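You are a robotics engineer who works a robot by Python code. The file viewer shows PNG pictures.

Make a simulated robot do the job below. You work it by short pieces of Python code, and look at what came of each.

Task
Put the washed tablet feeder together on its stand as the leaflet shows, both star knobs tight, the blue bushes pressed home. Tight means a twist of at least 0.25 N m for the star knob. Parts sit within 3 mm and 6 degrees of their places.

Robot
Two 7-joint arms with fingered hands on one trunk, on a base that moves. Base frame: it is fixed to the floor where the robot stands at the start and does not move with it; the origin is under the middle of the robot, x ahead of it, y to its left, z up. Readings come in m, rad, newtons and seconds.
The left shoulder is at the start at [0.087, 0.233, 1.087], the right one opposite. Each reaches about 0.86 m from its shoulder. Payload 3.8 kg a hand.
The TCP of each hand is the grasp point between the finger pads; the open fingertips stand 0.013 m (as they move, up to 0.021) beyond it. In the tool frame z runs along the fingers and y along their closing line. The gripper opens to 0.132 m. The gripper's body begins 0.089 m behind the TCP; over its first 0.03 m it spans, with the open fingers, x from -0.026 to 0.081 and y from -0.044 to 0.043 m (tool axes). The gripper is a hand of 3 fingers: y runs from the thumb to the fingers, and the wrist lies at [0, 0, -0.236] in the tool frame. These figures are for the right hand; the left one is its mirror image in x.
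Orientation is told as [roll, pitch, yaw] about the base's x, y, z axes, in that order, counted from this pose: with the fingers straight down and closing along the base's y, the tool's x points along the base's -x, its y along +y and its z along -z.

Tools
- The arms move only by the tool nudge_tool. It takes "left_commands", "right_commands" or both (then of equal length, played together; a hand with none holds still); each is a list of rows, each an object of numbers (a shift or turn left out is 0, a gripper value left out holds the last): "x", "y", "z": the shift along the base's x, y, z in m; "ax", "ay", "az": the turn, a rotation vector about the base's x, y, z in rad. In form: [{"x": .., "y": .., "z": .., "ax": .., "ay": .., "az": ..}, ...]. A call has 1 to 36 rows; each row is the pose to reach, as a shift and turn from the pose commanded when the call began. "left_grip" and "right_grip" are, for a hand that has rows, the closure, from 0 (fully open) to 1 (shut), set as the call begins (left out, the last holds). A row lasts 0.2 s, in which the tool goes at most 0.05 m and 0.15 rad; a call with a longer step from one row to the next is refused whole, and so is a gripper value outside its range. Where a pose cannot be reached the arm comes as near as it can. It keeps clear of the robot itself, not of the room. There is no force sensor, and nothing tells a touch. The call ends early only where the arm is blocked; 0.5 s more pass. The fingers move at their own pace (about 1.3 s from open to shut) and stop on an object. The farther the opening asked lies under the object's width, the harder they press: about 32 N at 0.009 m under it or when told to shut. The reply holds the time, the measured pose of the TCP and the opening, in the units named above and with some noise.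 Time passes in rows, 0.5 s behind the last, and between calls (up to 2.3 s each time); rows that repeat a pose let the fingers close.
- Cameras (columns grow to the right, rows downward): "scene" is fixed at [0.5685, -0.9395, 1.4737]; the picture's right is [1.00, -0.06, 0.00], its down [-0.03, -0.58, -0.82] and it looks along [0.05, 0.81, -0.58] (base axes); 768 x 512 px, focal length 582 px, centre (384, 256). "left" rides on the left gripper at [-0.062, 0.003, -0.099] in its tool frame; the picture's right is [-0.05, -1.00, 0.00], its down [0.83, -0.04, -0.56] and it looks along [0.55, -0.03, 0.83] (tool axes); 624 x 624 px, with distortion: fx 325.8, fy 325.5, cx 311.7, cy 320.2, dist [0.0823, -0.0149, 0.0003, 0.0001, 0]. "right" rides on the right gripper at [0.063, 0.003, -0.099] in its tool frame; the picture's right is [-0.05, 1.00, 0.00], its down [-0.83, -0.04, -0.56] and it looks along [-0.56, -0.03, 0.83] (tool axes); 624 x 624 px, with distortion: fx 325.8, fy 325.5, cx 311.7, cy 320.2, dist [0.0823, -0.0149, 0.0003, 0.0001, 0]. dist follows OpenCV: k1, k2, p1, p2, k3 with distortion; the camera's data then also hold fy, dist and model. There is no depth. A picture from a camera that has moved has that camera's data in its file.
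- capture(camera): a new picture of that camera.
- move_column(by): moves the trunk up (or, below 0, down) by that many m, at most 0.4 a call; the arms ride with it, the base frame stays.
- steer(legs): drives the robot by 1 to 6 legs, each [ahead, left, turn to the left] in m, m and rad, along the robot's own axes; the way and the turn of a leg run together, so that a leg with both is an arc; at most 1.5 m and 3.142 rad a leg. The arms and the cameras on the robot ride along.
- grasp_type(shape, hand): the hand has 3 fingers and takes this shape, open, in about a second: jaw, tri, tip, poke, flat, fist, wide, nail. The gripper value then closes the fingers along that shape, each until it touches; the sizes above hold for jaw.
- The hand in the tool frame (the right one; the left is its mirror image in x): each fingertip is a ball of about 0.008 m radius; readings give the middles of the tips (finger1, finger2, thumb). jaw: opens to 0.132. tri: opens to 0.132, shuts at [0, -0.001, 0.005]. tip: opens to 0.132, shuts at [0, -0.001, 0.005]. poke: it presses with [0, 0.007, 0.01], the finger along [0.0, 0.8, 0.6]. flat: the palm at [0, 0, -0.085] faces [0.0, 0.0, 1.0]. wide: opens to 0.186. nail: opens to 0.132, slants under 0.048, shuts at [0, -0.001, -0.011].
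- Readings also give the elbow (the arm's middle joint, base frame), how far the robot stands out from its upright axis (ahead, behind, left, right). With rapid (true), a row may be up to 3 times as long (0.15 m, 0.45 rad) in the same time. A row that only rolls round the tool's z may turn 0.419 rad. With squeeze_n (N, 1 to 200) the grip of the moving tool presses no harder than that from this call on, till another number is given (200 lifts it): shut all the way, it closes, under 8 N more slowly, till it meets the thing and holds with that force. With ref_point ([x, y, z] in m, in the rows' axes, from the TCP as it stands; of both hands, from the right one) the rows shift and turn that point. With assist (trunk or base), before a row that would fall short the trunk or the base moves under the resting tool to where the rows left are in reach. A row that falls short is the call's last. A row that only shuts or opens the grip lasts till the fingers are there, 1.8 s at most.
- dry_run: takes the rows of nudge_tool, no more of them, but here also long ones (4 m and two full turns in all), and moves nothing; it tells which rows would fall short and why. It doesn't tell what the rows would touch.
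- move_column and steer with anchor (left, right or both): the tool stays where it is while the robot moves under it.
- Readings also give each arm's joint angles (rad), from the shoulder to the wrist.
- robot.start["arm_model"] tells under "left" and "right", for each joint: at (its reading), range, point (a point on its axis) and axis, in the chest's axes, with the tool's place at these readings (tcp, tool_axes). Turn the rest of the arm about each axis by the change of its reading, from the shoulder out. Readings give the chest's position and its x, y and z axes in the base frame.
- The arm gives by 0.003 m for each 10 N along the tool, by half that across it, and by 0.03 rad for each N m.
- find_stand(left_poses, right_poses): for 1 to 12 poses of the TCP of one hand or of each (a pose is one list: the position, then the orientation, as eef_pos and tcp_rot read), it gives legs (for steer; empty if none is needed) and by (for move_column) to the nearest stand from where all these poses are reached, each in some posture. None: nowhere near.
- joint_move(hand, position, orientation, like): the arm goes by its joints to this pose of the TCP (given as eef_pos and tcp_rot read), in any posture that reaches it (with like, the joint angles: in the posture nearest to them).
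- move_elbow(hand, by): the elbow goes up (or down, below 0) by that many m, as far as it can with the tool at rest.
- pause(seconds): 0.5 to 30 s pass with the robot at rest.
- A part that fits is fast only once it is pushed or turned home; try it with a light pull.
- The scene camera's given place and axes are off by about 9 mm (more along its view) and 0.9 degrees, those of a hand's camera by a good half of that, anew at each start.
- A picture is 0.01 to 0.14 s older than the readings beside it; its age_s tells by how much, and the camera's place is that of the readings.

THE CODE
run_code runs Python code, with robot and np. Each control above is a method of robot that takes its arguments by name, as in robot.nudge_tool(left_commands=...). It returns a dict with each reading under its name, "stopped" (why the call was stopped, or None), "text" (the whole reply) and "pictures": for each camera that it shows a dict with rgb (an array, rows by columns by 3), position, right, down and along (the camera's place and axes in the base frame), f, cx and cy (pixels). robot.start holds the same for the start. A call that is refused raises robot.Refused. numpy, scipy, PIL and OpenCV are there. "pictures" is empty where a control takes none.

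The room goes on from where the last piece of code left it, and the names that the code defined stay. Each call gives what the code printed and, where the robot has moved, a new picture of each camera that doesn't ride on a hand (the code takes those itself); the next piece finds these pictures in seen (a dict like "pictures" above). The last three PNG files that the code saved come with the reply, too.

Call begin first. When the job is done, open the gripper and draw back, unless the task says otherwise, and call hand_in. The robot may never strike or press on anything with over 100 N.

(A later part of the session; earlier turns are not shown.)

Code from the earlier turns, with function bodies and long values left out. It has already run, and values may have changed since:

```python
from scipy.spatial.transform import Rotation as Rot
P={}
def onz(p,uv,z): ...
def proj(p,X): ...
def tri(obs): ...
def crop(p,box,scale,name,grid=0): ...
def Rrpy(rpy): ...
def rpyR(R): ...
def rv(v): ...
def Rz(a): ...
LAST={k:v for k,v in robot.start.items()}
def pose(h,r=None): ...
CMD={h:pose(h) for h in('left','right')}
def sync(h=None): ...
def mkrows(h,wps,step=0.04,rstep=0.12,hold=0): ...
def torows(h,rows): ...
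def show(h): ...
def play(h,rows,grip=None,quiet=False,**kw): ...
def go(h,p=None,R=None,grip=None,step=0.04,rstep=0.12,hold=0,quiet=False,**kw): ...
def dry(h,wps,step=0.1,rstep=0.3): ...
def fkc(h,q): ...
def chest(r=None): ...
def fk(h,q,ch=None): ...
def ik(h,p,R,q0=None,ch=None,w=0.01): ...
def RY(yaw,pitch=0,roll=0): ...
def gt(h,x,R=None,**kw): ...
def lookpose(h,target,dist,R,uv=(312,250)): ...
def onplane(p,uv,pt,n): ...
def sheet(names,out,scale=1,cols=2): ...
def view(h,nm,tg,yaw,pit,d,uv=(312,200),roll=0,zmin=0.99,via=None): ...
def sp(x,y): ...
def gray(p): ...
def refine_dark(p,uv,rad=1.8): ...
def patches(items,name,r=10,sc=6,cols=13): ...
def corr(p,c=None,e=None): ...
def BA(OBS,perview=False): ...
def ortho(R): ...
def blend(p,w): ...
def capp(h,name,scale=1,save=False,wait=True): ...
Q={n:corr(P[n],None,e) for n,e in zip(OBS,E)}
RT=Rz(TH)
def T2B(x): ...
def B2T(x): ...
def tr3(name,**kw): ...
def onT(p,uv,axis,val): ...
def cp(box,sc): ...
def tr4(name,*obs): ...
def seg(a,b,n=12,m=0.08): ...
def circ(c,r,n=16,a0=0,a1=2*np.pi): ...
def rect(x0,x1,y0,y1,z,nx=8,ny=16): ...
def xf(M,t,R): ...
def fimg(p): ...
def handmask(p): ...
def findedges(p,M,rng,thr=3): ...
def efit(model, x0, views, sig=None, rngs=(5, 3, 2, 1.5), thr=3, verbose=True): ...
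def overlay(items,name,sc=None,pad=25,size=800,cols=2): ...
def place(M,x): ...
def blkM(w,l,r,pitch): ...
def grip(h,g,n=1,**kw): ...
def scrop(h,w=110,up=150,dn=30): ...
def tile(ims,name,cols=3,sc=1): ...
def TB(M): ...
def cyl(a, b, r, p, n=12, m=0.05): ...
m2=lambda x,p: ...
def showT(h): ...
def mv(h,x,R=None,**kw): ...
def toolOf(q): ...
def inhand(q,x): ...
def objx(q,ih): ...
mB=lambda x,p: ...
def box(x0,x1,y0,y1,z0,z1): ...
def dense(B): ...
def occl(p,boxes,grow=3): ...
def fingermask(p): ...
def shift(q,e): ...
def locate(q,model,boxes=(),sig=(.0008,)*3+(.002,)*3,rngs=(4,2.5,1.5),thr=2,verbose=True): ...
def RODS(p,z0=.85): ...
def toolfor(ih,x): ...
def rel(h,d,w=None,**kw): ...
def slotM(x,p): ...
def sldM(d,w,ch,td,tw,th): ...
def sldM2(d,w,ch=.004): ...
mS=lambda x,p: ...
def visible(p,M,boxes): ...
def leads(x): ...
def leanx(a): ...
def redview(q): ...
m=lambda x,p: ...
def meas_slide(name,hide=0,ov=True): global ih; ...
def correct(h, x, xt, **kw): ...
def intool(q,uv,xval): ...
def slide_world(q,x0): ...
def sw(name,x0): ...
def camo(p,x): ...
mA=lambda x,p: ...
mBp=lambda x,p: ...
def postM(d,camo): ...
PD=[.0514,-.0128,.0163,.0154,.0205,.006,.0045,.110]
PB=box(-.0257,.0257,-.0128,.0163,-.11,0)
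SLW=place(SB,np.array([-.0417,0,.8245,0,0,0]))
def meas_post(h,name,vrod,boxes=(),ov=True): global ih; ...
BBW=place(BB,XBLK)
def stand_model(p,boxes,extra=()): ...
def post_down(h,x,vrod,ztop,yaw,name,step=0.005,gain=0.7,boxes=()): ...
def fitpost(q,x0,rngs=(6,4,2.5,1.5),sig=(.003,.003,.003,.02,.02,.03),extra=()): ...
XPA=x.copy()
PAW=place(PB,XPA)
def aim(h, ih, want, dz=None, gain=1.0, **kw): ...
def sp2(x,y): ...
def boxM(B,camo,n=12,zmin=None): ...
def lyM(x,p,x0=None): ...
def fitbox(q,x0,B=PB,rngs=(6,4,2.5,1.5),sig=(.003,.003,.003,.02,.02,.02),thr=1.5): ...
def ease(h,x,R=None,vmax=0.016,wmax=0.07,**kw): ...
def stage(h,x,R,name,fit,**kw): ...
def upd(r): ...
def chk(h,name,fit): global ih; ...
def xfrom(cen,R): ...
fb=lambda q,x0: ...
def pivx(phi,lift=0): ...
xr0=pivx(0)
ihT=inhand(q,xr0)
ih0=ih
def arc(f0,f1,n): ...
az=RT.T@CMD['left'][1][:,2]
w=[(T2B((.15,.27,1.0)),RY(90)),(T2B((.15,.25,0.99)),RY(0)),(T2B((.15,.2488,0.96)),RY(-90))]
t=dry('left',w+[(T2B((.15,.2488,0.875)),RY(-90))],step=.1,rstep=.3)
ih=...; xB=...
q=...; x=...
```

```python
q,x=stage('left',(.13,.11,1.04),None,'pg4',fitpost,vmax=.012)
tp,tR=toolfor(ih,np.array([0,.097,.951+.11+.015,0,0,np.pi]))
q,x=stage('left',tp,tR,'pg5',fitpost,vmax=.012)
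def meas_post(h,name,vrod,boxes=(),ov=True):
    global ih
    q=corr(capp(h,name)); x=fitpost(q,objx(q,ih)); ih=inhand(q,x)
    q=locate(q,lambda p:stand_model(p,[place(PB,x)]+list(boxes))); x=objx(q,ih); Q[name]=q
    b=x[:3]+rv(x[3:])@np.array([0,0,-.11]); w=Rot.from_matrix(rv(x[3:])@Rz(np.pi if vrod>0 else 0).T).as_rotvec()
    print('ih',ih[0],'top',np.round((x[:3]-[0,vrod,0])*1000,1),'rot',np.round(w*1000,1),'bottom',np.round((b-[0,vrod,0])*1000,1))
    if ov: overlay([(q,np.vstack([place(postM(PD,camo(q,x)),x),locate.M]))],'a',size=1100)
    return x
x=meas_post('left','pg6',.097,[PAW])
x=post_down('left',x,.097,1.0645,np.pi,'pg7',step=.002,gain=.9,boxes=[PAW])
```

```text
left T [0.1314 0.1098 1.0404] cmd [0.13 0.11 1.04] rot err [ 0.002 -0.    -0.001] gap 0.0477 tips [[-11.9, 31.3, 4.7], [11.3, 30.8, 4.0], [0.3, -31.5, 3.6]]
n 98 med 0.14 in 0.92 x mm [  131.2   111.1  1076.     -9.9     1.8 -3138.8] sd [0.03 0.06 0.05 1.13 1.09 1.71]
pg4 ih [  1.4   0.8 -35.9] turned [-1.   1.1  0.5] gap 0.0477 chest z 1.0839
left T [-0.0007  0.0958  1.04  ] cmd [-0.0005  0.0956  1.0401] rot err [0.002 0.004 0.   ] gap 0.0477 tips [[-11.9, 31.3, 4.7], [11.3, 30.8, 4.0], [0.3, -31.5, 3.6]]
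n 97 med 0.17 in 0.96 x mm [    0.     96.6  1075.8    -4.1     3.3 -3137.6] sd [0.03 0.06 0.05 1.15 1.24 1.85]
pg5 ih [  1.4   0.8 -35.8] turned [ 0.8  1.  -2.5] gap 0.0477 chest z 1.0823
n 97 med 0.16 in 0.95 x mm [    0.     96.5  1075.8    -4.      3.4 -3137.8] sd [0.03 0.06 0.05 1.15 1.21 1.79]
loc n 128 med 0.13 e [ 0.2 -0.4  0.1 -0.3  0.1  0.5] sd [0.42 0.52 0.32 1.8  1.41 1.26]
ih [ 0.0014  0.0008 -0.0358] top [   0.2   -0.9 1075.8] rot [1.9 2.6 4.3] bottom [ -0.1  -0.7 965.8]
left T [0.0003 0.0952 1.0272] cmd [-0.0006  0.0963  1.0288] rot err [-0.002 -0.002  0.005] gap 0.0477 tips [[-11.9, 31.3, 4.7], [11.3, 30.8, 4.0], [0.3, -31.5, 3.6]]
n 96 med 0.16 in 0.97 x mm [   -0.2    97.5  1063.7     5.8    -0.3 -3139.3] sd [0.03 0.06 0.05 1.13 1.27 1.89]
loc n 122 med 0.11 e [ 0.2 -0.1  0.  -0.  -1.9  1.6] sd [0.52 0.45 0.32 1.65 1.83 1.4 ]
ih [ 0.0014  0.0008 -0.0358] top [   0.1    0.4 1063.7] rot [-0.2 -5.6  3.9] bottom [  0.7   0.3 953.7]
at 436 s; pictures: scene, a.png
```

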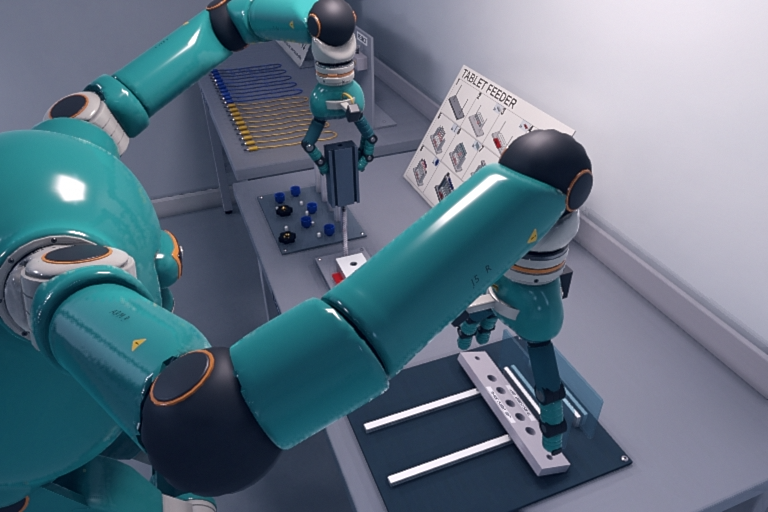

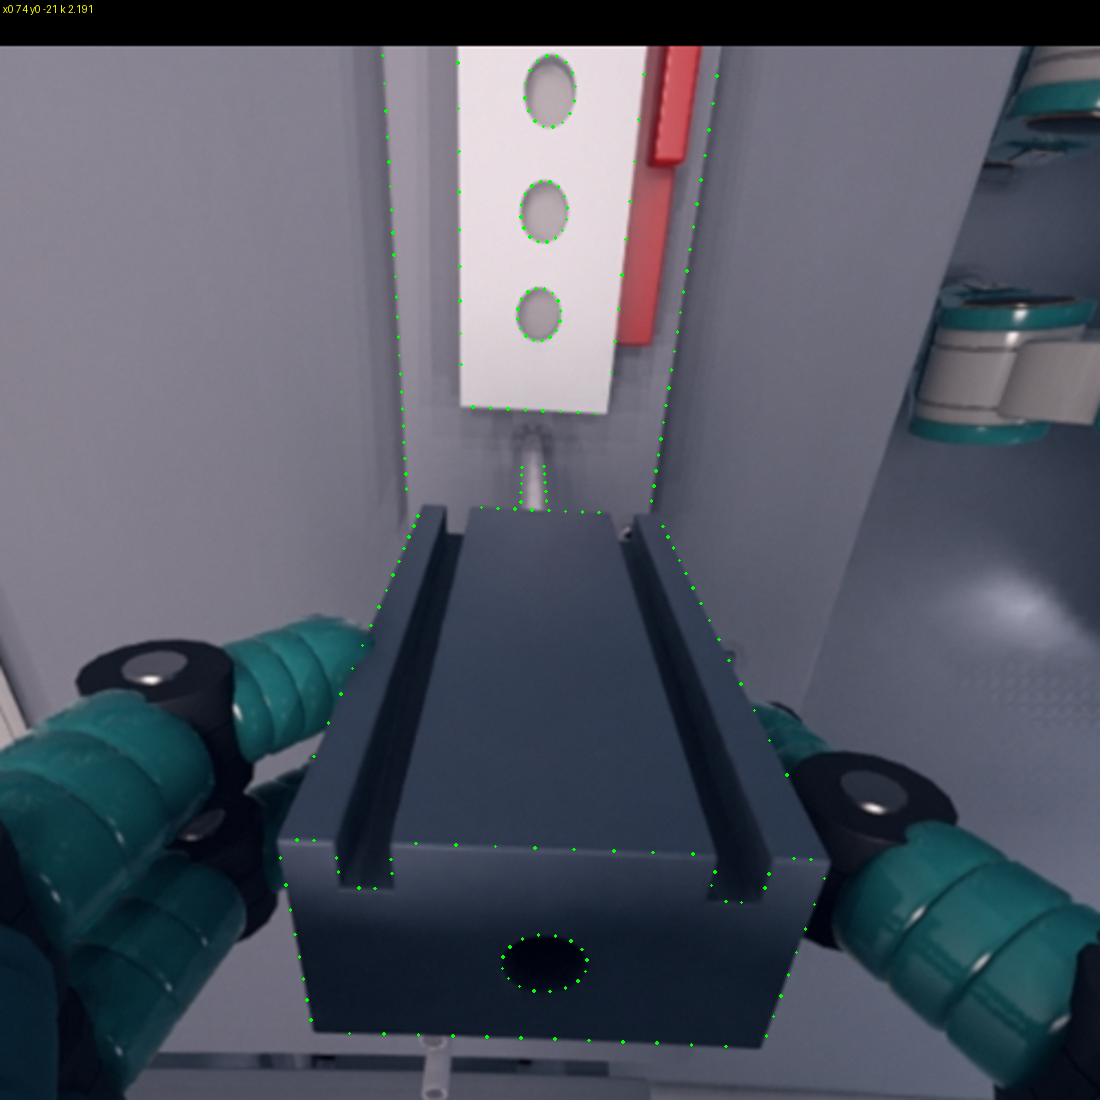

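```python
rel('left',(-.0005,-.0002,-.008),step=0.0015)
z0=x[2]; x=meas_post('left','pg8',.097,[PAW],ov=False)
if z0-x[2]>.0065:
    for i,z in enumerate((1.035,1.0,0.96)):
        z0=ih[0][2]; x=post_down('left',x,.097,z,np.pi,'pg9',boxes=[PAW])
        if abs(x[2]-z)>.003 or abs(ih[0][2]-z0)>.001: print('jam?'); break
```

```text
left T [-0.0005  0.0956  1.0225] cmd [-0.0011  0.0961  1.0208] rot err [-0.002 -0.002  0.006] gap 0.0477 tips [[-11.9, 31.3, 4.7], [11.3, 30.8, 4.0], [0.3, -31.5, 3.6]]
n 94 med 0.16 in 0.99 x mm [   -0.9    97.4  1057.8     7.1    -0.6 -3138.2] sd [0.03 0.05 0.05 1.12 1.22 1.77]
loc n 118 med 0.12 e [-0.2 -0.4  0.1 -0.4 -0.1  1. ] sd [0.4  0.51 0.31 1.88 1.4  1.31]
ih [ 0.0014  0.0008 -0.0358] top [  -1.2   -0.1 1057.8] rot [-0.7 -4.6  4.3] bottom [ -0.7  -0.2 947.8]
at 438 s; pictures: scene
```

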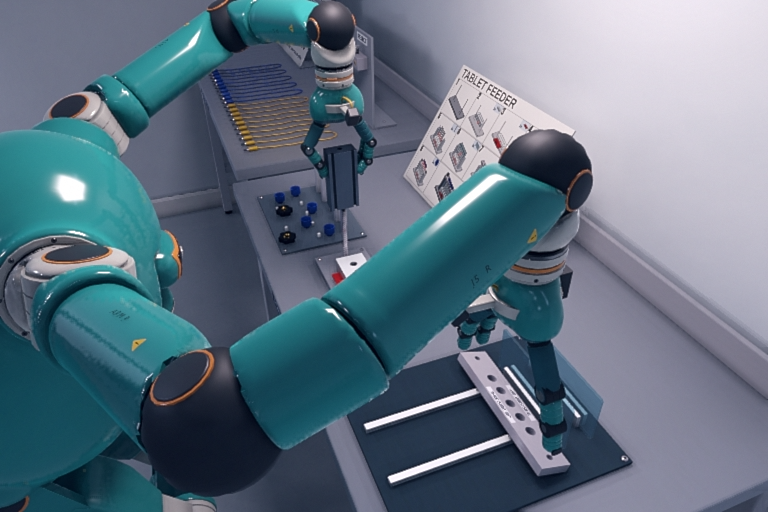

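```python
for i,z in enumerate((1.051,1.035,1.0,0.96)):
    z0=ih[0][2]; x=post_down('left',x,.097,z,np.pi,'pg9',boxes=[PAW],step=.002 if i==0 else .005)
    if abs(x[2]-z)>.003 or abs(ih[0][2]-z0)>.001: print('jam?'); break
```

```text
left T [-0.0007  0.0959  1.0131] cmd [-0.0004  0.0962  1.0139] rot err [-0.    -0.003 -0.   ] gap 0.0477 tips [[-11.9, 31.3, 4.7], [11.3, 30.8, 4.0], [0.3, -31.5, 3.6]]
n 96 med 0.19 in 0.95 x mm [   0.1   97.3 1049.6   -3.4    0.4 3137.4] sd [0.03 0.06 0.05 1.17 1.33 1.84]
loc n 115 med 0.12 e [-0.1 -0.6  0.2 -0.4 -1.8  0.4] sd [0.49 0.52 0.3  1.99 1.79 1.2 ]
ih [ 0.0014  0.0008 -0.0358] top [   0.    -0.3 1049.8] rot [-0.7 -4.  -3.8] bottom [  0.5  -0.4 939.8]
left T [0.0015 0.0955 0.9986] cmd [-0.0005  0.0964  0.9991] rot err [ 0.001  0.002 -0.002] gap 0.0477 tips [[-11.9, 31.3, 4.7], [11.3, 30.8, 4.0], [0.3, -31.5, 3.6]]
n 94 med 0.21 in 0.96 x mm [   0.5   96.9 1034.7    1.9   -0.8 3137.8] sd [0.03 0.06 0.05 1.13 1.6  1.89]
loc n 108 med 0.13 e [-0.3 -0.3  0.1 -0.1 -0.7 -0.5] sd [0.39 0.43 0.27 1.76 1.5  1.21]
ih [ 0.0014  0.0005 -0.0357] top [   0.3   -0.3 1034.8] rot [ 0.4  0.5 -4.3] bottom [  0.3  -0.3 924.8]
left T [0.0007 0.0965 0.9646] cmd [-0.0008  0.0967  0.9644] rot err [ 0.002 -0.002 -0.003] gap 0.0469 tips [[-11.9, 31.3, 4.7], [11.3, 30.8, 4.0], [0.3, -31.7, 3.2]]
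n 98 med 0.2 in 0.95 x mm [   -0.5    97.6   999.9     9.7     1.5 -3141.5] sd [0.03 0.06 0.06 1.17 1.39 1.87]
loc n 98 med 0.14 e [ 0.1 -0.7 -0.3 -0.3 -0.9  0.3] sd [0.35 0.42 0.22 1.97 1.54 1.24]
ih [ 0.0014  0.0001 -0.0356] top [ -0.4  -0.  999.6] rot [ 0.6 -7.1  0.4] bottom [  0.4   0.  889.6]
left T [-0.0002  0.0975  0.9255] cmd [-0.0007  0.0967  0.9248] rot err [ 0.002 -0.007 -0.002] gap 0.0469 tips [[-11.9, 31.3, 4.7], [11.3, 30.8, 4.0], [0.3, -31.7, 3.2]]
n 99 med 0.23 in 0.88 x mm [   -0.1    98.    960.7     5.6     2.  -3142. ] sd [0.03 0.06 0.06 1.17 1.39 1.95]
loc n 91 med 0.11 e [-0.  -0.6 -0.5  0.1 -2.5  0.1] sd [0.31 0.32 0.17 1.88 1.65 1.18]
ih [ 0.0015  0.0001 -0.0355] top [ -0.    0.4 960.1] rot [ 1.4 -6.1 -0.3] bottom [  0.6   0.5 850.1]
at 446 s; pictures: scene
```

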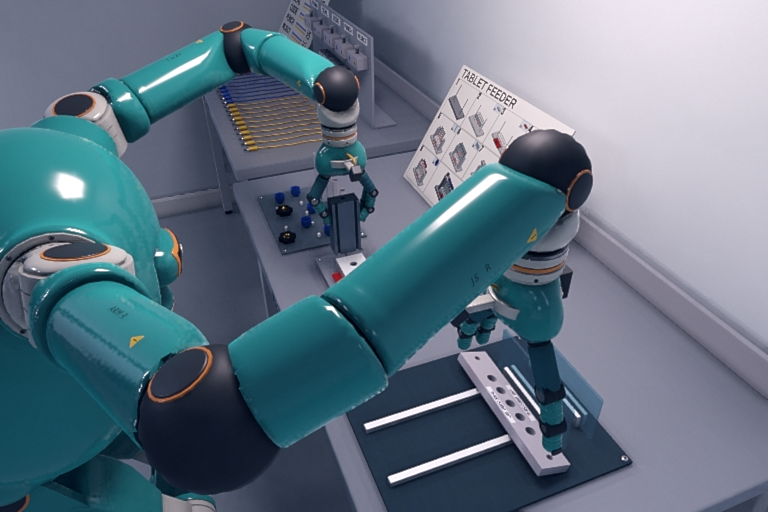

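```python
rel('left',(0,0.0002,-.014),(0,.003,0),step=0.002); x=meas_post('left','ph0',.097,[PAW],ov=False)
if x[2]<.949:
    rel('left',(0,0,.9225-x[2]),step=0.004); x=meas_post('left','ph1',.097,[PAW],ov=False)
    if x[2]<.9248:
        XPB=x.copy(); rel('left',(0,0,.0005)); grip('left',0.42); rel('left',(0,0,.12),step=0.02)
        mv('left',(0.03,0.0,1.02),RY(0,-15),grip=0)
        q=locate(corr(capp('left','ph2')),lambda p:stand_model(p,[PAW,place(PB,XPB)])); Q['ph2']=q
        xa=fitpost(q,XPA,rngs=(3,2,1.5)); Ma=fitpost.M; xb2=fitpost(q,XPB,rngs=(3,2,1.5)); overlay([(q,np.vstack([Ma,fitpost.M]))],'a',size=1300)
```

```text
left T [0.0007 0.0969 0.911 ] cmd [-0.0007  0.0969  0.9108] rot err [ 0.004 -0.003 -0.002] gap 0.047 tips [[-11.9, 31.3, 4.7], [11.3, 30.8, 4.0], [0.3, -31.7, 3.2]]
n 86 med 0.26 in 0.81 x mm [  -0.1   98.   946.1   -0.6   -1.8 3140.7] sd [0.03 0.06 0.06 1.42 2.05 1.93]
loc n 81 med 0.13 e [-0.4 -0.5 -0.5  0.4 -0.3  0.2] sd [0.22 0.31 0.16 1.96 1.28 1.19]
ih [ 0.0015  0.0001 -0.0355] top [ -0.5   0.5 945.6] rot [ 1.6 -0.7 -0.7] bottom [ -0.5   0.6 835.6]
left T [0.0009 0.0967 0.8889] cmd [-0.0007  0.0969  0.8876] rot err [ 0.004 -0.003 -0.002] gap 0.047 tips [[-11.9, 31.3, 4.7], [11.3, 30.8, 4.0], [0.3, -31.7, 3.2]]
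n 75 med 0.26 in 0.73 x mm [  -0.1   98.5  924.1    0.4   19.  3141.1] sd [0.04 0.07 0.06 2.29 2.52 2.36]
loc n 87 med 0.17 e [-0.3 -0.5 -0.7  0.8 -2.4  0.8] sd [0.1  0.3  0.14 2.17 0.63 1.12]
ih [ 0.0021 -0.     -0.0356] top [ -0.3   1.  923.5] rot [-11.3  -2.2   0.3] bottom [ -0.   -0.2 813.5]
left T [0.0009 0.0968 0.8889] cmd [-0.0007  0.0969  0.8881] rot err [ 0.004 -0.003 -0.002] gap 0.047 tips [[-11.9, 31.3, 4.7], [11.3, 30.8, 4.0], [0.3, -31.7, 3.2]]
left T [0.0002 0.0976 1.011 ] cmd [-0.0007  0.0969  1.0081] rot err [ 0.004 -0.003 -0.002] gap 0.0753 tips [[-12.2, 46.1, 4.7], [12.0, 45.8, 4.6], [-0.1, -46.6, 3.3]]
left T [ 0.0302 -0.0004  1.0219] cmd [0.03 0.   1.02] rot err [ 0.004 -0.003 -0.004] gap 0.1311 tips [[-12.4, 73.8, 6.0], [12.3, 74.4, 6.1], [-0.2, -75.1, 3.6]]
loc n 198 med 0.1 e [-0.1 -1.1  0.6  1.4 -2.  -0.6] sd [0.43 0.62 0.31 2.01 1.47 0.91]
n 98 med 0.11 in 0.92 x mm [ -0.4 -97.2 924.4  -4.6  -2.3  -4.2] sd [0.12 0.18 0.36 4.42 2.95 3.09]
n 94 med 0.1 in 0.94 x mm [   -0.     97.1   924.4     5.1     5.1 -3139. ] sd [0.11 0.16 0.34 4.35 6.67 2.82]
at 458 s; pictures: scene, a.png
```

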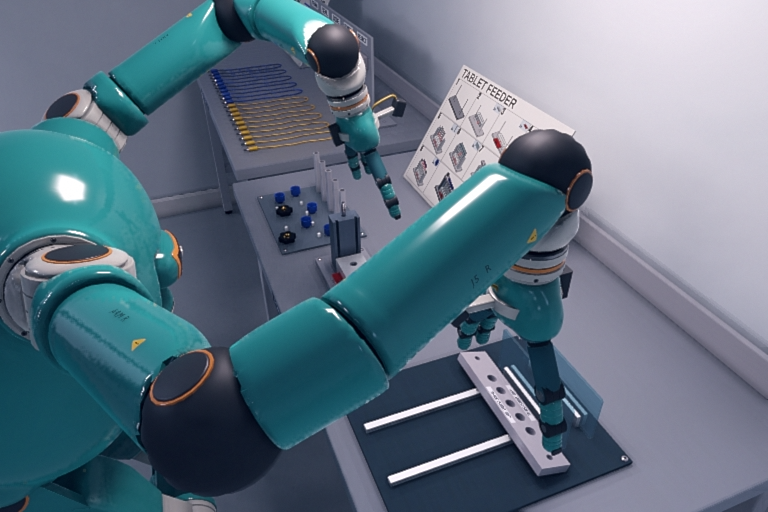

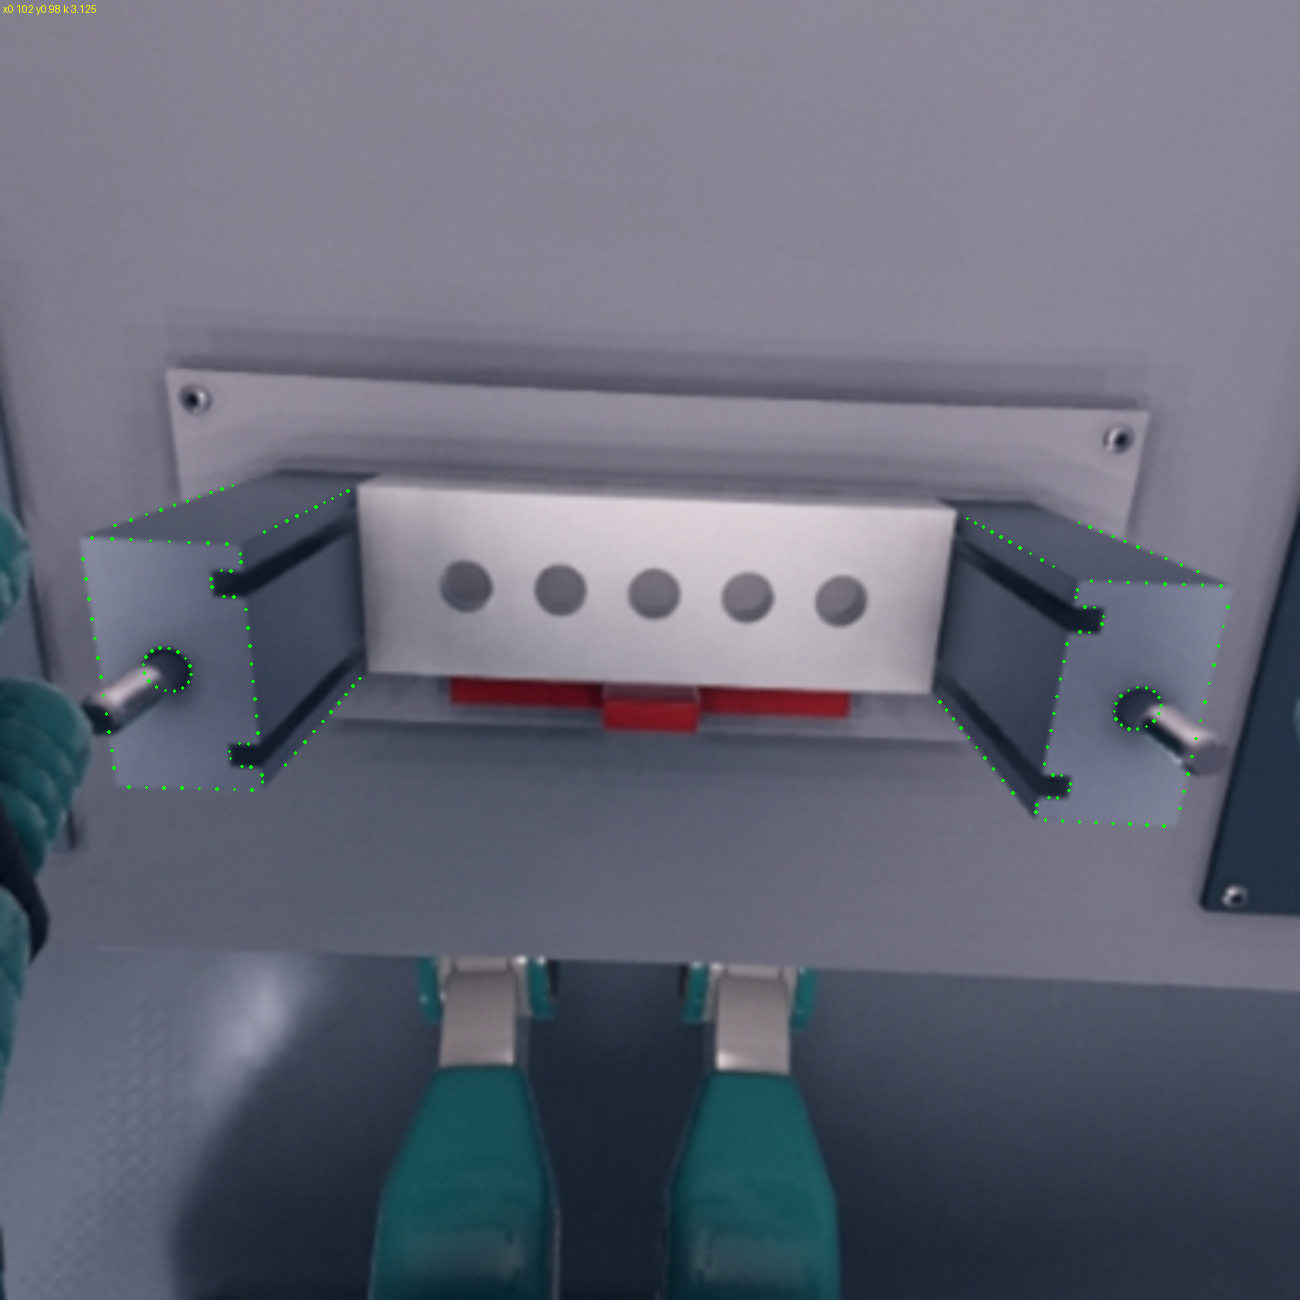

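```python
XPA=np.array([-.0005,-.0974,.9238,0,0,-.002]); XPB=np.array([-.0001,.0974,.9238,0,0,np.pi+.001]); PAW=place(PB,XPA); PBW=place(PB,XPB); FIXB=[BBW,SLW,PAW,PBW]
def tubeM(top,bot,ro,ri,p,n=12,lo=0.02,hi=.98,bottom=False):
    top=np.array(top);bot=np.array(bot); d=(top-bot)/np.linalg.norm(top-bot); R=rv(np.cross([0,0,1],d))
    L=[TB(xf(circ((0,0,0),ri,12),top,R)),TB(xf(circ((0,0,0),ro,14),top,R)),cyl(T2B(bot+(top-bot)*lo),T2B(bot+(top-bot)*hi),ro,p,n,0)]
    if bottom:
        c=R.T@(B2T(p['position'])-bot); a=np.arctan2(c[1],c[0]); L.append(TB(xf(circ((0,0,0),ro,7,a-1.2,a+1.2),bot,R)))
    return np.vstack(L)
V=[Q[n] for n in('L1','L2','L7','L8','L12','C1','C2','D1','D2')]
XT=[]
for i in range(5):
    v=.416-.048*(4-i); m=lambda x,p: tubeM(x[:3],[x[3],x[4],.805],x[5],x[6],p,10,0.1)
    xx=efit(m,[.037,v,.902,.037,v,.0066,.0049],V,rngs=(6,4,2.5,1.5),thr=2); XT.append(xx)
overlay([(p,np.vstack([m(xx,p) for xx in XT])) for p in (V[0],V[2],V[6],V[7])],'a',size=850,pad=15)
hm=lambda x,p: np.vstack([TB(circ((.0004,.0002+.026*i,x[0]),x[1],6,*( (np.pi*1.5-.9,np.pi*1.5+.9)))) for i in(0,1)])
q=Q['sl20']; xh=efit(hm,[.832,.0072],[q],sig=[.01,.0001],rngs=(8,4,2),thr=1); overlay([(q,hm(xh,q))],'b',size=600,pad=40)
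```

```text
n 381 med 0.43 in 0.62 x mm [ 37.1 224.5 905.5  34.2 227.7   5.    5. ] sd [0.05 0.06 0.1  0.14 0.16 0.04 0.05]
n 369 med 0.31 in 0.76 x mm [ 37.1 272.4 905.7  37.  272.3   7.    5. ] sd [0.04 0.05 0.12 0.13 0.15 0.03 0.04]
n 393 med 0.28 in 0.81 x mm [ 37.  320.1 905.4  36.9 320.    7.1   5. ] sd [0.04 0.04 0.12 0.09 0.09 0.03 0.04]
n 402 med 0.3 in 0.78 x mm [ 37.  368.  905.2  36.9 368.    7.    5.1] sd [0.03 0.04 0.1  0.09 0.09 0.02 0.04]
n 402 med 0.23 in 0.88 x mm [ 37.  415.9 905.1  37.  416.    7.    5.2] sd [0.03 0.03 0.07 0.06 0.09 0.02 0.03]
n 12 med 0.56 in 0.58 x mm [829.9   7.2] sd [0.27 0.11]
at 458 s; pictures: a.png, b.png
```

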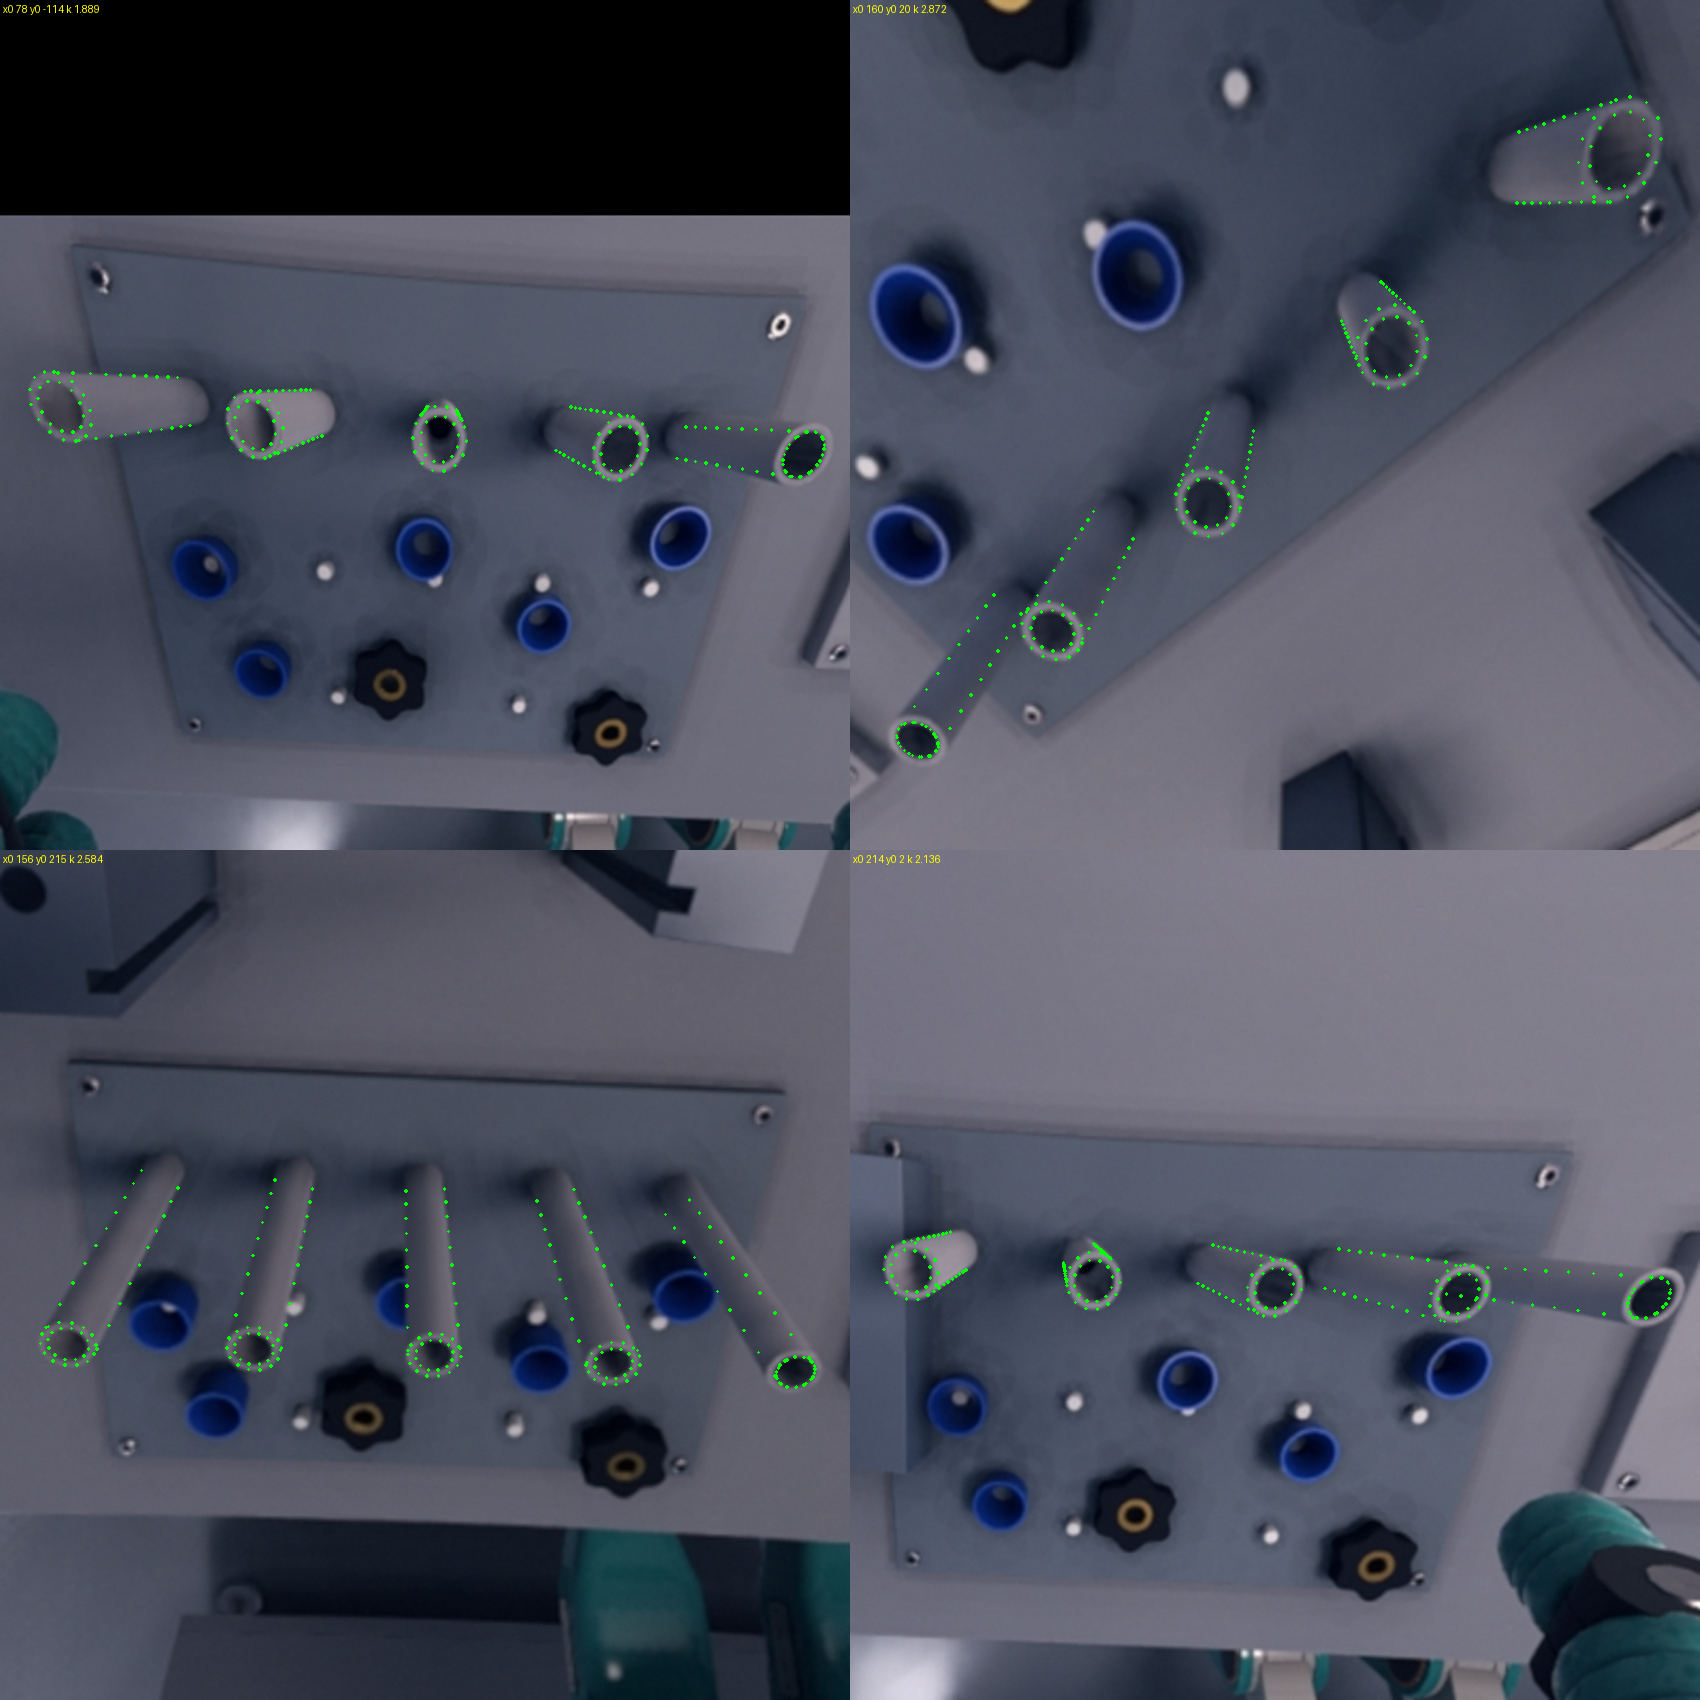

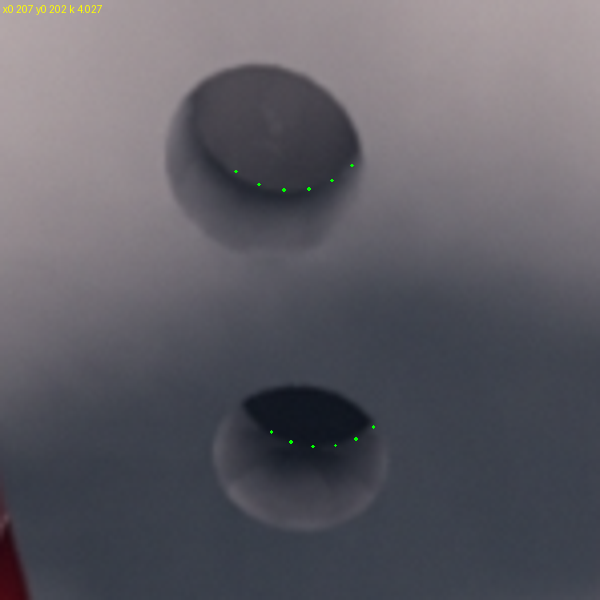

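```python
TUB=box(-.007,.007,-.007,.007,-.1,0)
def tubeX(x,p,zmin=0,lo=.03):
    R=rv(np.r_[x[3:5],0]); top=x[:3]; bot=top+R@np.array([0,0,-.1]); return top,bot
def fittube(q,x0,rngs=(6,4,2.5,1.5),lo=.03,bottom=True,sig=(.002,.002,.002,.04,.04),thr=1.5,views=()):
    z=rv(x0[3:6])[:,2]; a0=np.cross([0,0,1],z)[:2]
    m=lambda x,p: tubeM(*tubeX(x,p),.007,.005,p,18,lo,.98,bottom)
    x=efit(m,np.r_[x0[:3],a0],[q]+list(views),rngs=rngs,thr=thr,sig=sig); fittube.M=m(x,q); return np.r_[x,0]
def tube_pick(i,depth=.024):
    global ih
    xt=np.array([.037,.224+.048*i,.9052,0,0,0])
    ease('left',(xt[0],xt[1],.95),RY(90),vmax=.04,wmax=.12,grip=0.72); mv('left',(xt[0],xt[1],.915),step=.012)
    q=corr(capp('left','tp0')); x=fittube(q,xt,lo=.4,bottom=False,sig=(.002,.002,.001,.003,.003)); ih=inhand(q,x); print(ih[0])
    aim('left',ih,(0,.003,-depth),step=.008)
    q=corr(capp('left','tp1')); x=fittube(q,xt,lo=.4,bottom=False,sig=(.002,.002,.001,.003,.003)); ih=inhand(q,x); print(ih[0])
    if np.linalg.norm(ih[0][:2]-[0,.003])>.001:
        aim('left',ih,(0,.003,-depth),gain=.8,step=.008)
        q=corr(capp('left','tp1')); x=fittube(q,xt,lo=.4,bottom=False,sig=(.002,.002,.001,.003,.003)); ih=inhand(q,x); print(ih[0])
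    return q,x
mv('left',(0.03,0.15,1.02),RY(45))
q,x=tube_pick(0); overlay([(q,fittube.M)],'a',size=1000,pad=130)
```

```text
left T [0.0332 0.1515 1.0198] cmd [0.03 0.15 1.02] rot err [-0.003  0.003  0.003] gap 0.1311 tips [[-12.4, 73.8, 6.0], [12.3, 74.4, 6.1], [-0.2, -75.1, 3.6]]
left T [0.0366 0.223  0.9495] cmd [0.037 0.224 0.95 ] rot err [-0.006  0.002 -0.002] gap 0.0365 tips [[-12.9, 26.6, 5.1], [11.4, 26.3, 7.0], [-0.3, -27.0, 4.6]]
left T [0.0369 0.2245 0.9158] cmd [0.037 0.224 0.915] rot err [-0.006  0.002 -0.002] gap 0.0365 tips [[-12.9, 26.6, 5.1], [11.4, 26.3, 7.0], [-0.3, -27.0, 4.6]]
n 61 med 0.23 in 0.8 x mm [ 37.6 223.9 905.7 -23.8  -0. ] sd [ 0.06  0.29  0.46 13.53  1.76]
[ 0.0006 -0.0008  0.0101]
left T [0.0394 0.2247 0.8807] cmd [0.0408 0.2234 0.8809] rot err [-0.006  0.003 -0.002] gap 0.0365 tips [[-12.9, 26.6, 5.1], [11.4, 26.3, 7.0], [-0.3, -27.0, 4.6]]
n 62 med 0.14 in 0.74 x mm [ 37.5 223.1 904.7  -0.7   1.6] sd [0.04 0.2  0.2  3.06 1.36]
[ 0.0005  0.0028 -0.0241]
at 466 s; pictures: scene, a.png
```

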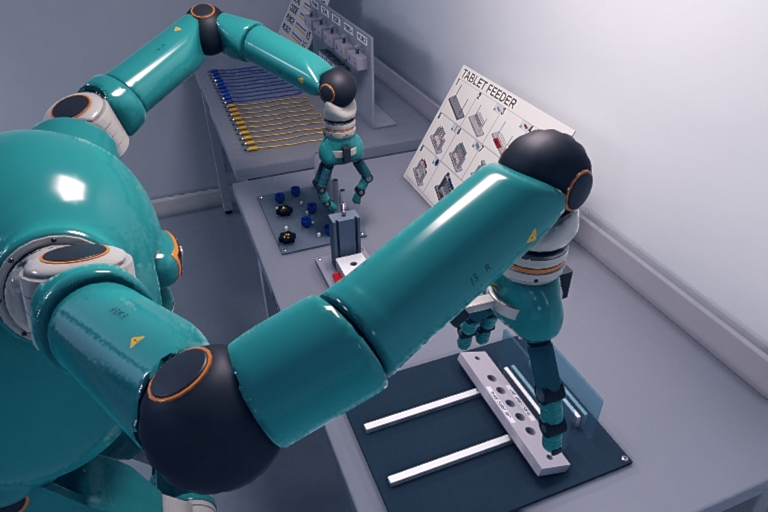

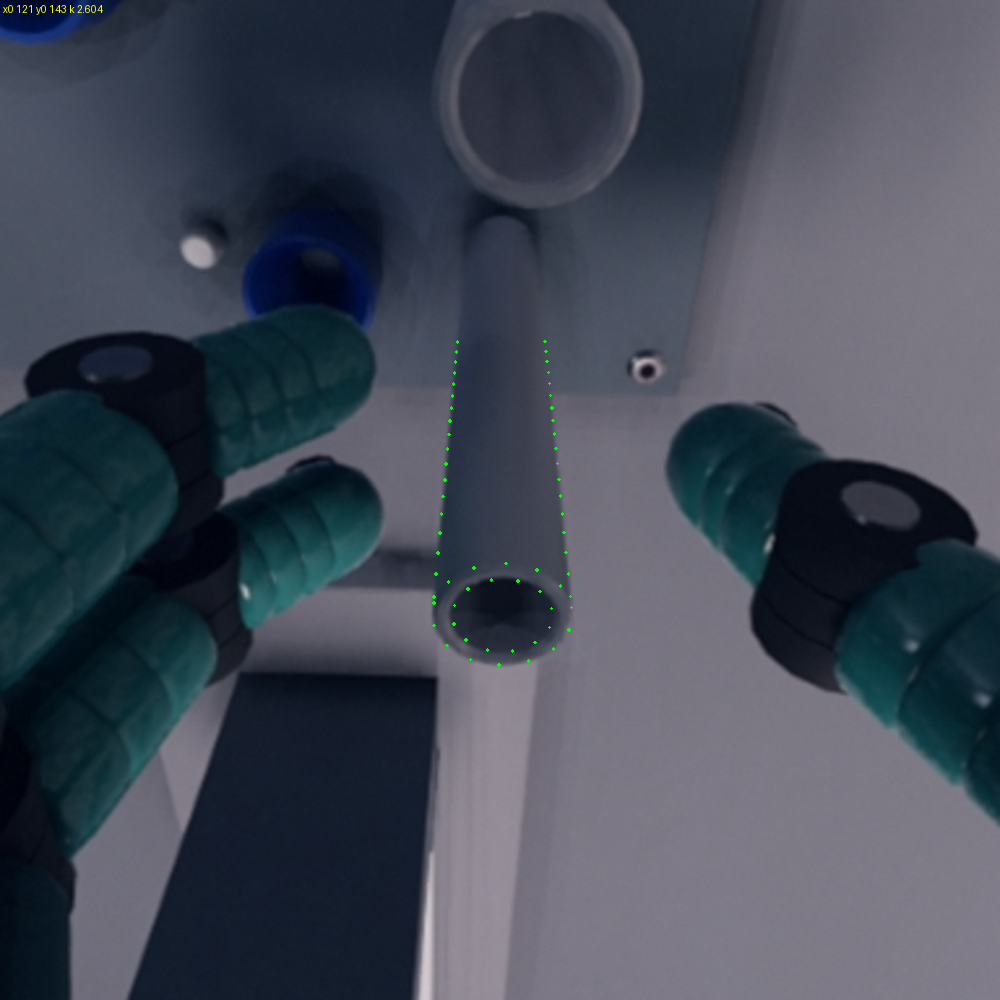

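```python
import inspect
print(TUB)
p=capp('left','now0')
from PIL import Image
Image.fromarray(p['rgb']).save('now0.png')
```

```text
[[-0.007 -0.007 -0.1    0.     0.     1.   ]
 [-0.007 -0.007  0.     0.     0.     1.   ]
 [-0.007  0.007 -0.1    0.     0.     1.   ]
 [-0.007  0.007  0.     0.     0.     1.   ]
 [ 0.007 -0.007 -0.1    0.     0.     1.   ]
 [ 0.007 -0.007  0.     0.     0.     1.   ]
 [ 0.007  0.007 -0.1    0.     0.     1.   ]
 [ 0.007  0.007  0.     0.     0.     1.   ]]
at 467 s; pictures: scene, now0.png
```

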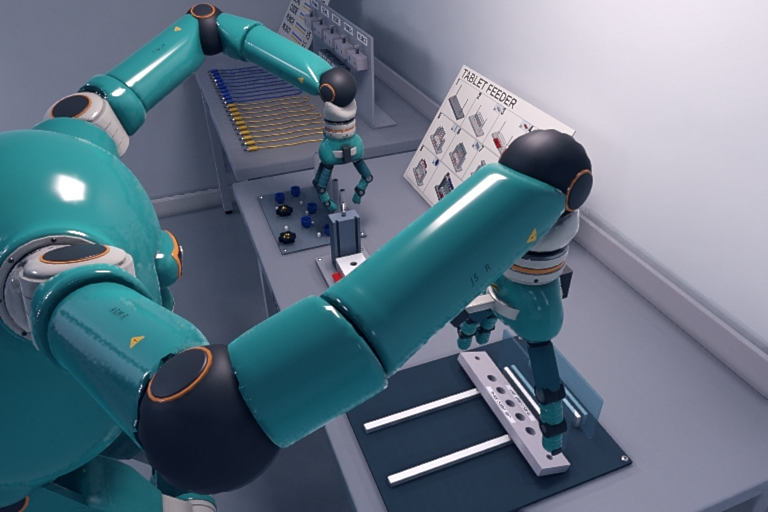

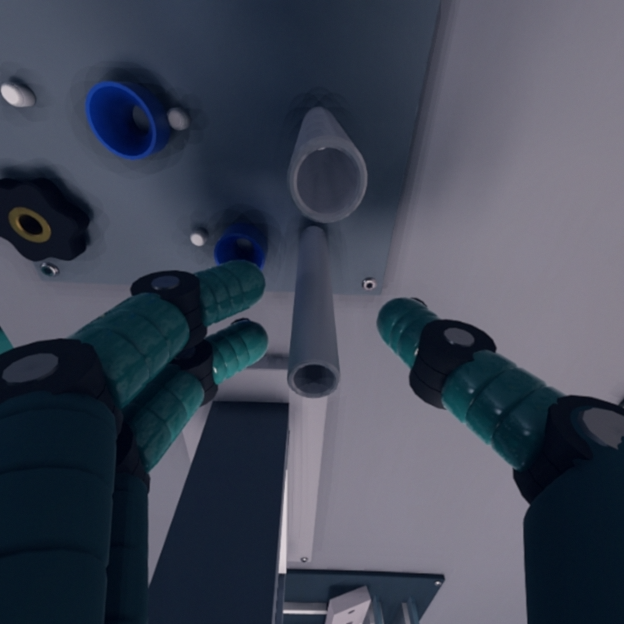

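```python
ft=lambda q,x: fittube(q,x,lo=.03,bottom=True,sig=(.002,.002,.002,.04,.04))
r=grip('left',1.0,squeeze_n=10)
r=robot.pause(seconds=0.8); upd(r)
print(LAST['left_finger_gap'])
q,x=chk('left','t0a',ft); print(np.round(x,4))
print([ (k,LAST[k]) for k in LAST if 'left' in k and 'finger' in k or 'thumb' in k and 'left' in k])
overlay([(q,fittube.M)],'o1',700,60)
```

```text
0.0056
n 54 med 0.26 in 0.67 x mm [ 37.3 222.6 905.8   7.   -8.7] sd [0.05 0.26 0.26 2.17 1.46]
t0a ih [  1.    3.  -25.3] turned [10.4 -7.7  0.1] gap 0.0056 chest z 1.0825
[ 0.0373  0.2226  0.9058  0.007  -0.0087  0.    ]
[('left_finger_gap', 0.0056), ('left_fingertips', [[-0.0124, 0.0086, 0.0049], [0.0123, 0.0067, 0.0038], [-0.0001, -0.011, 0.0031]])]
at 470 s; pictures: scene, o1.png
```

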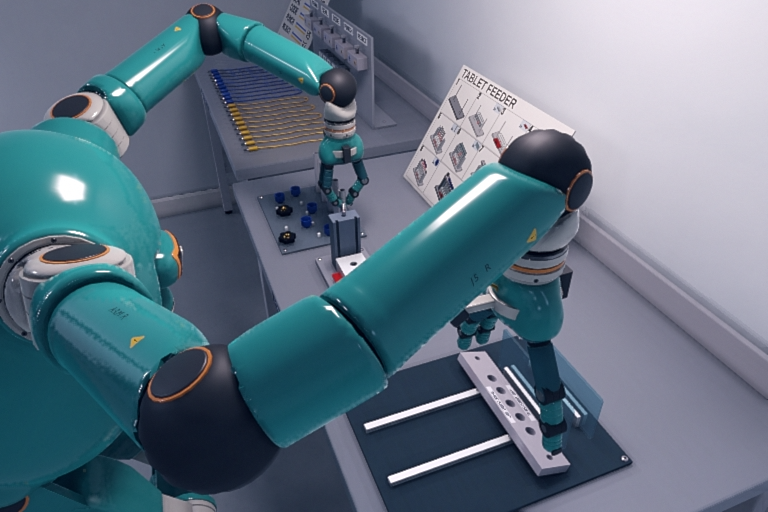

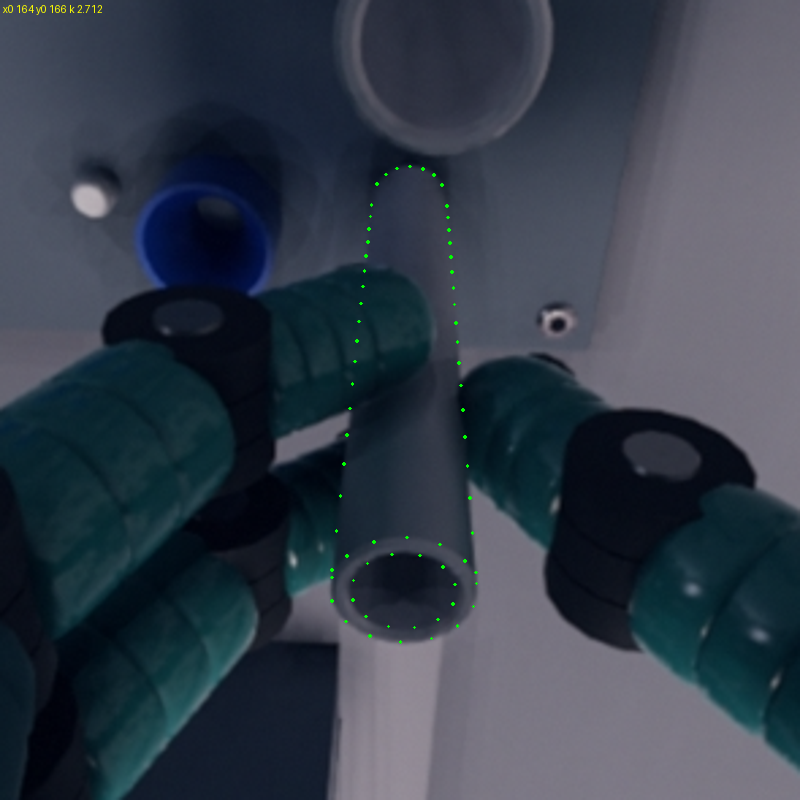

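```python
c=B2T(CMD['left'][0])
ease('left',c+[0,0,.030],vmax=.008)
q,x=chk('left','t0b',ft); print(np.round(x,4), LAST['left_fingertips'])
overlay([(q,fittube.M)],'o1',700,60)
```

```text
left T [0.0402 0.2226 0.9106] cmd [0.0408 0.2234 0.9109] rot err [-0.006  0.002 -0.004] gap 0.0038 tips [[-11.7, 9.3, 4.5], [12.5, 2.6, 3.2], [0.7, -10.1, 2.8]]
n 47 med 0.29 in 0.74 x mm [ 37.1 220.8 933.5  35.   -3.1] sd [0.07 0.46 0.47 3.66 1.21]
t0b ih [  3.1   3.6 -22.8] turned [ -5.6 -28.5   0.3] gap 0.0046 chest z 1.0825
[ 0.0371  0.2208  0.9335  0.035  -0.0031  0.    ] [[-0.0117, 0.0093, 0.0045], [0.0125, 0.0026, 0.0032], [0.0007, -0.0101, 0.0028]]
at 473 s; pictures: scene, o1.png
```

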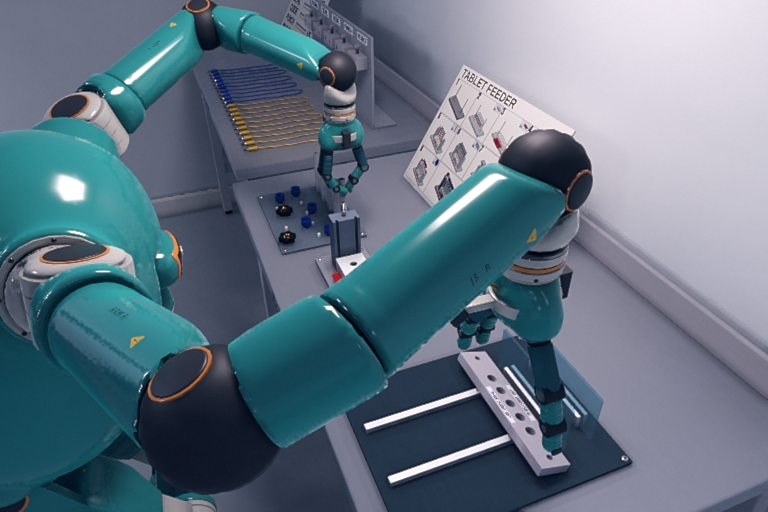

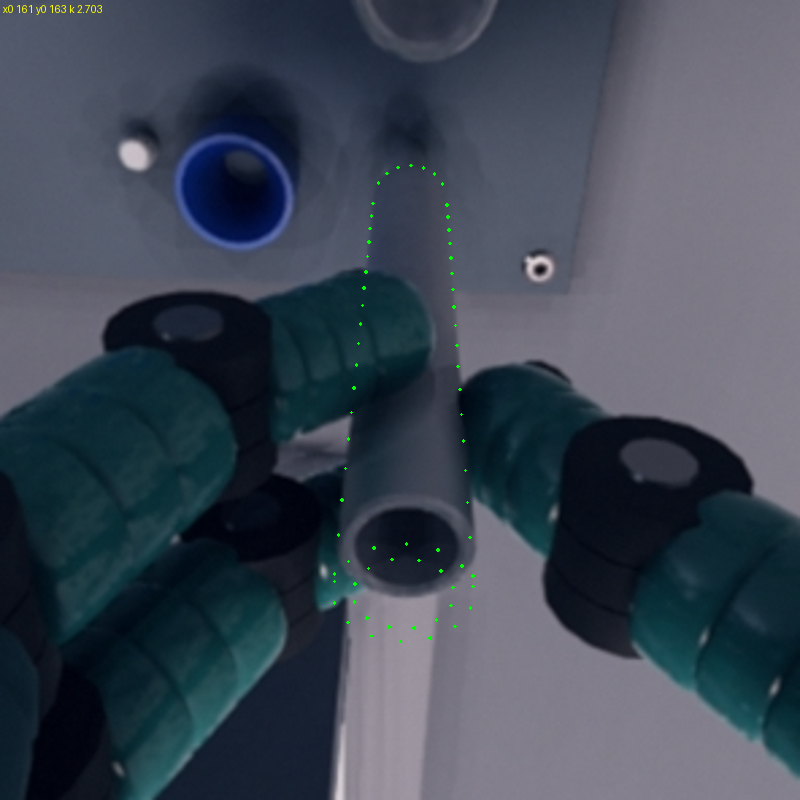

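```python
x0=x.copy(); x0[:3]=[.0371,.2235,.927]; x0[3:]=0
for dz in (0,.003):
    xx=x0.copy(); xx[2]+=dz
    x=fittube(q,xx,rngs=(10,6,4,2.5,1.5),sig=(.004,.004,.006,.06,.06)); print(np.round(x,4), inhand(q,x)[0])
overlay([(q,fittube.M)],'o1',700,60)
Image.fromarray(P['t0b']['rgb']).save('now0.png')
```

```text
n 58 med 0.51 in 0.57 x mm [ 37.3 223.8 929.9  13.7  -0.6] sd [0.06 0.36 0.38 3.44 1.6 ]
[ 0.0373  0.2238  0.9299  0.0137 -0.0006  0.    ] [ 0.0001  0.0035 -0.0192]
n 58 med 0.51 in 0.59 x mm [ 37.3 223.8 929.8  13.9  -0.4] sd [0.06 0.35 0.37 3.35 1.57]
[ 0.0373  0.2238  0.9298  0.0139 -0.0004  0.    ] [ 0.0001  0.0034 -0.0192]
at 473 s; pictures: o1.png, now0.png
```

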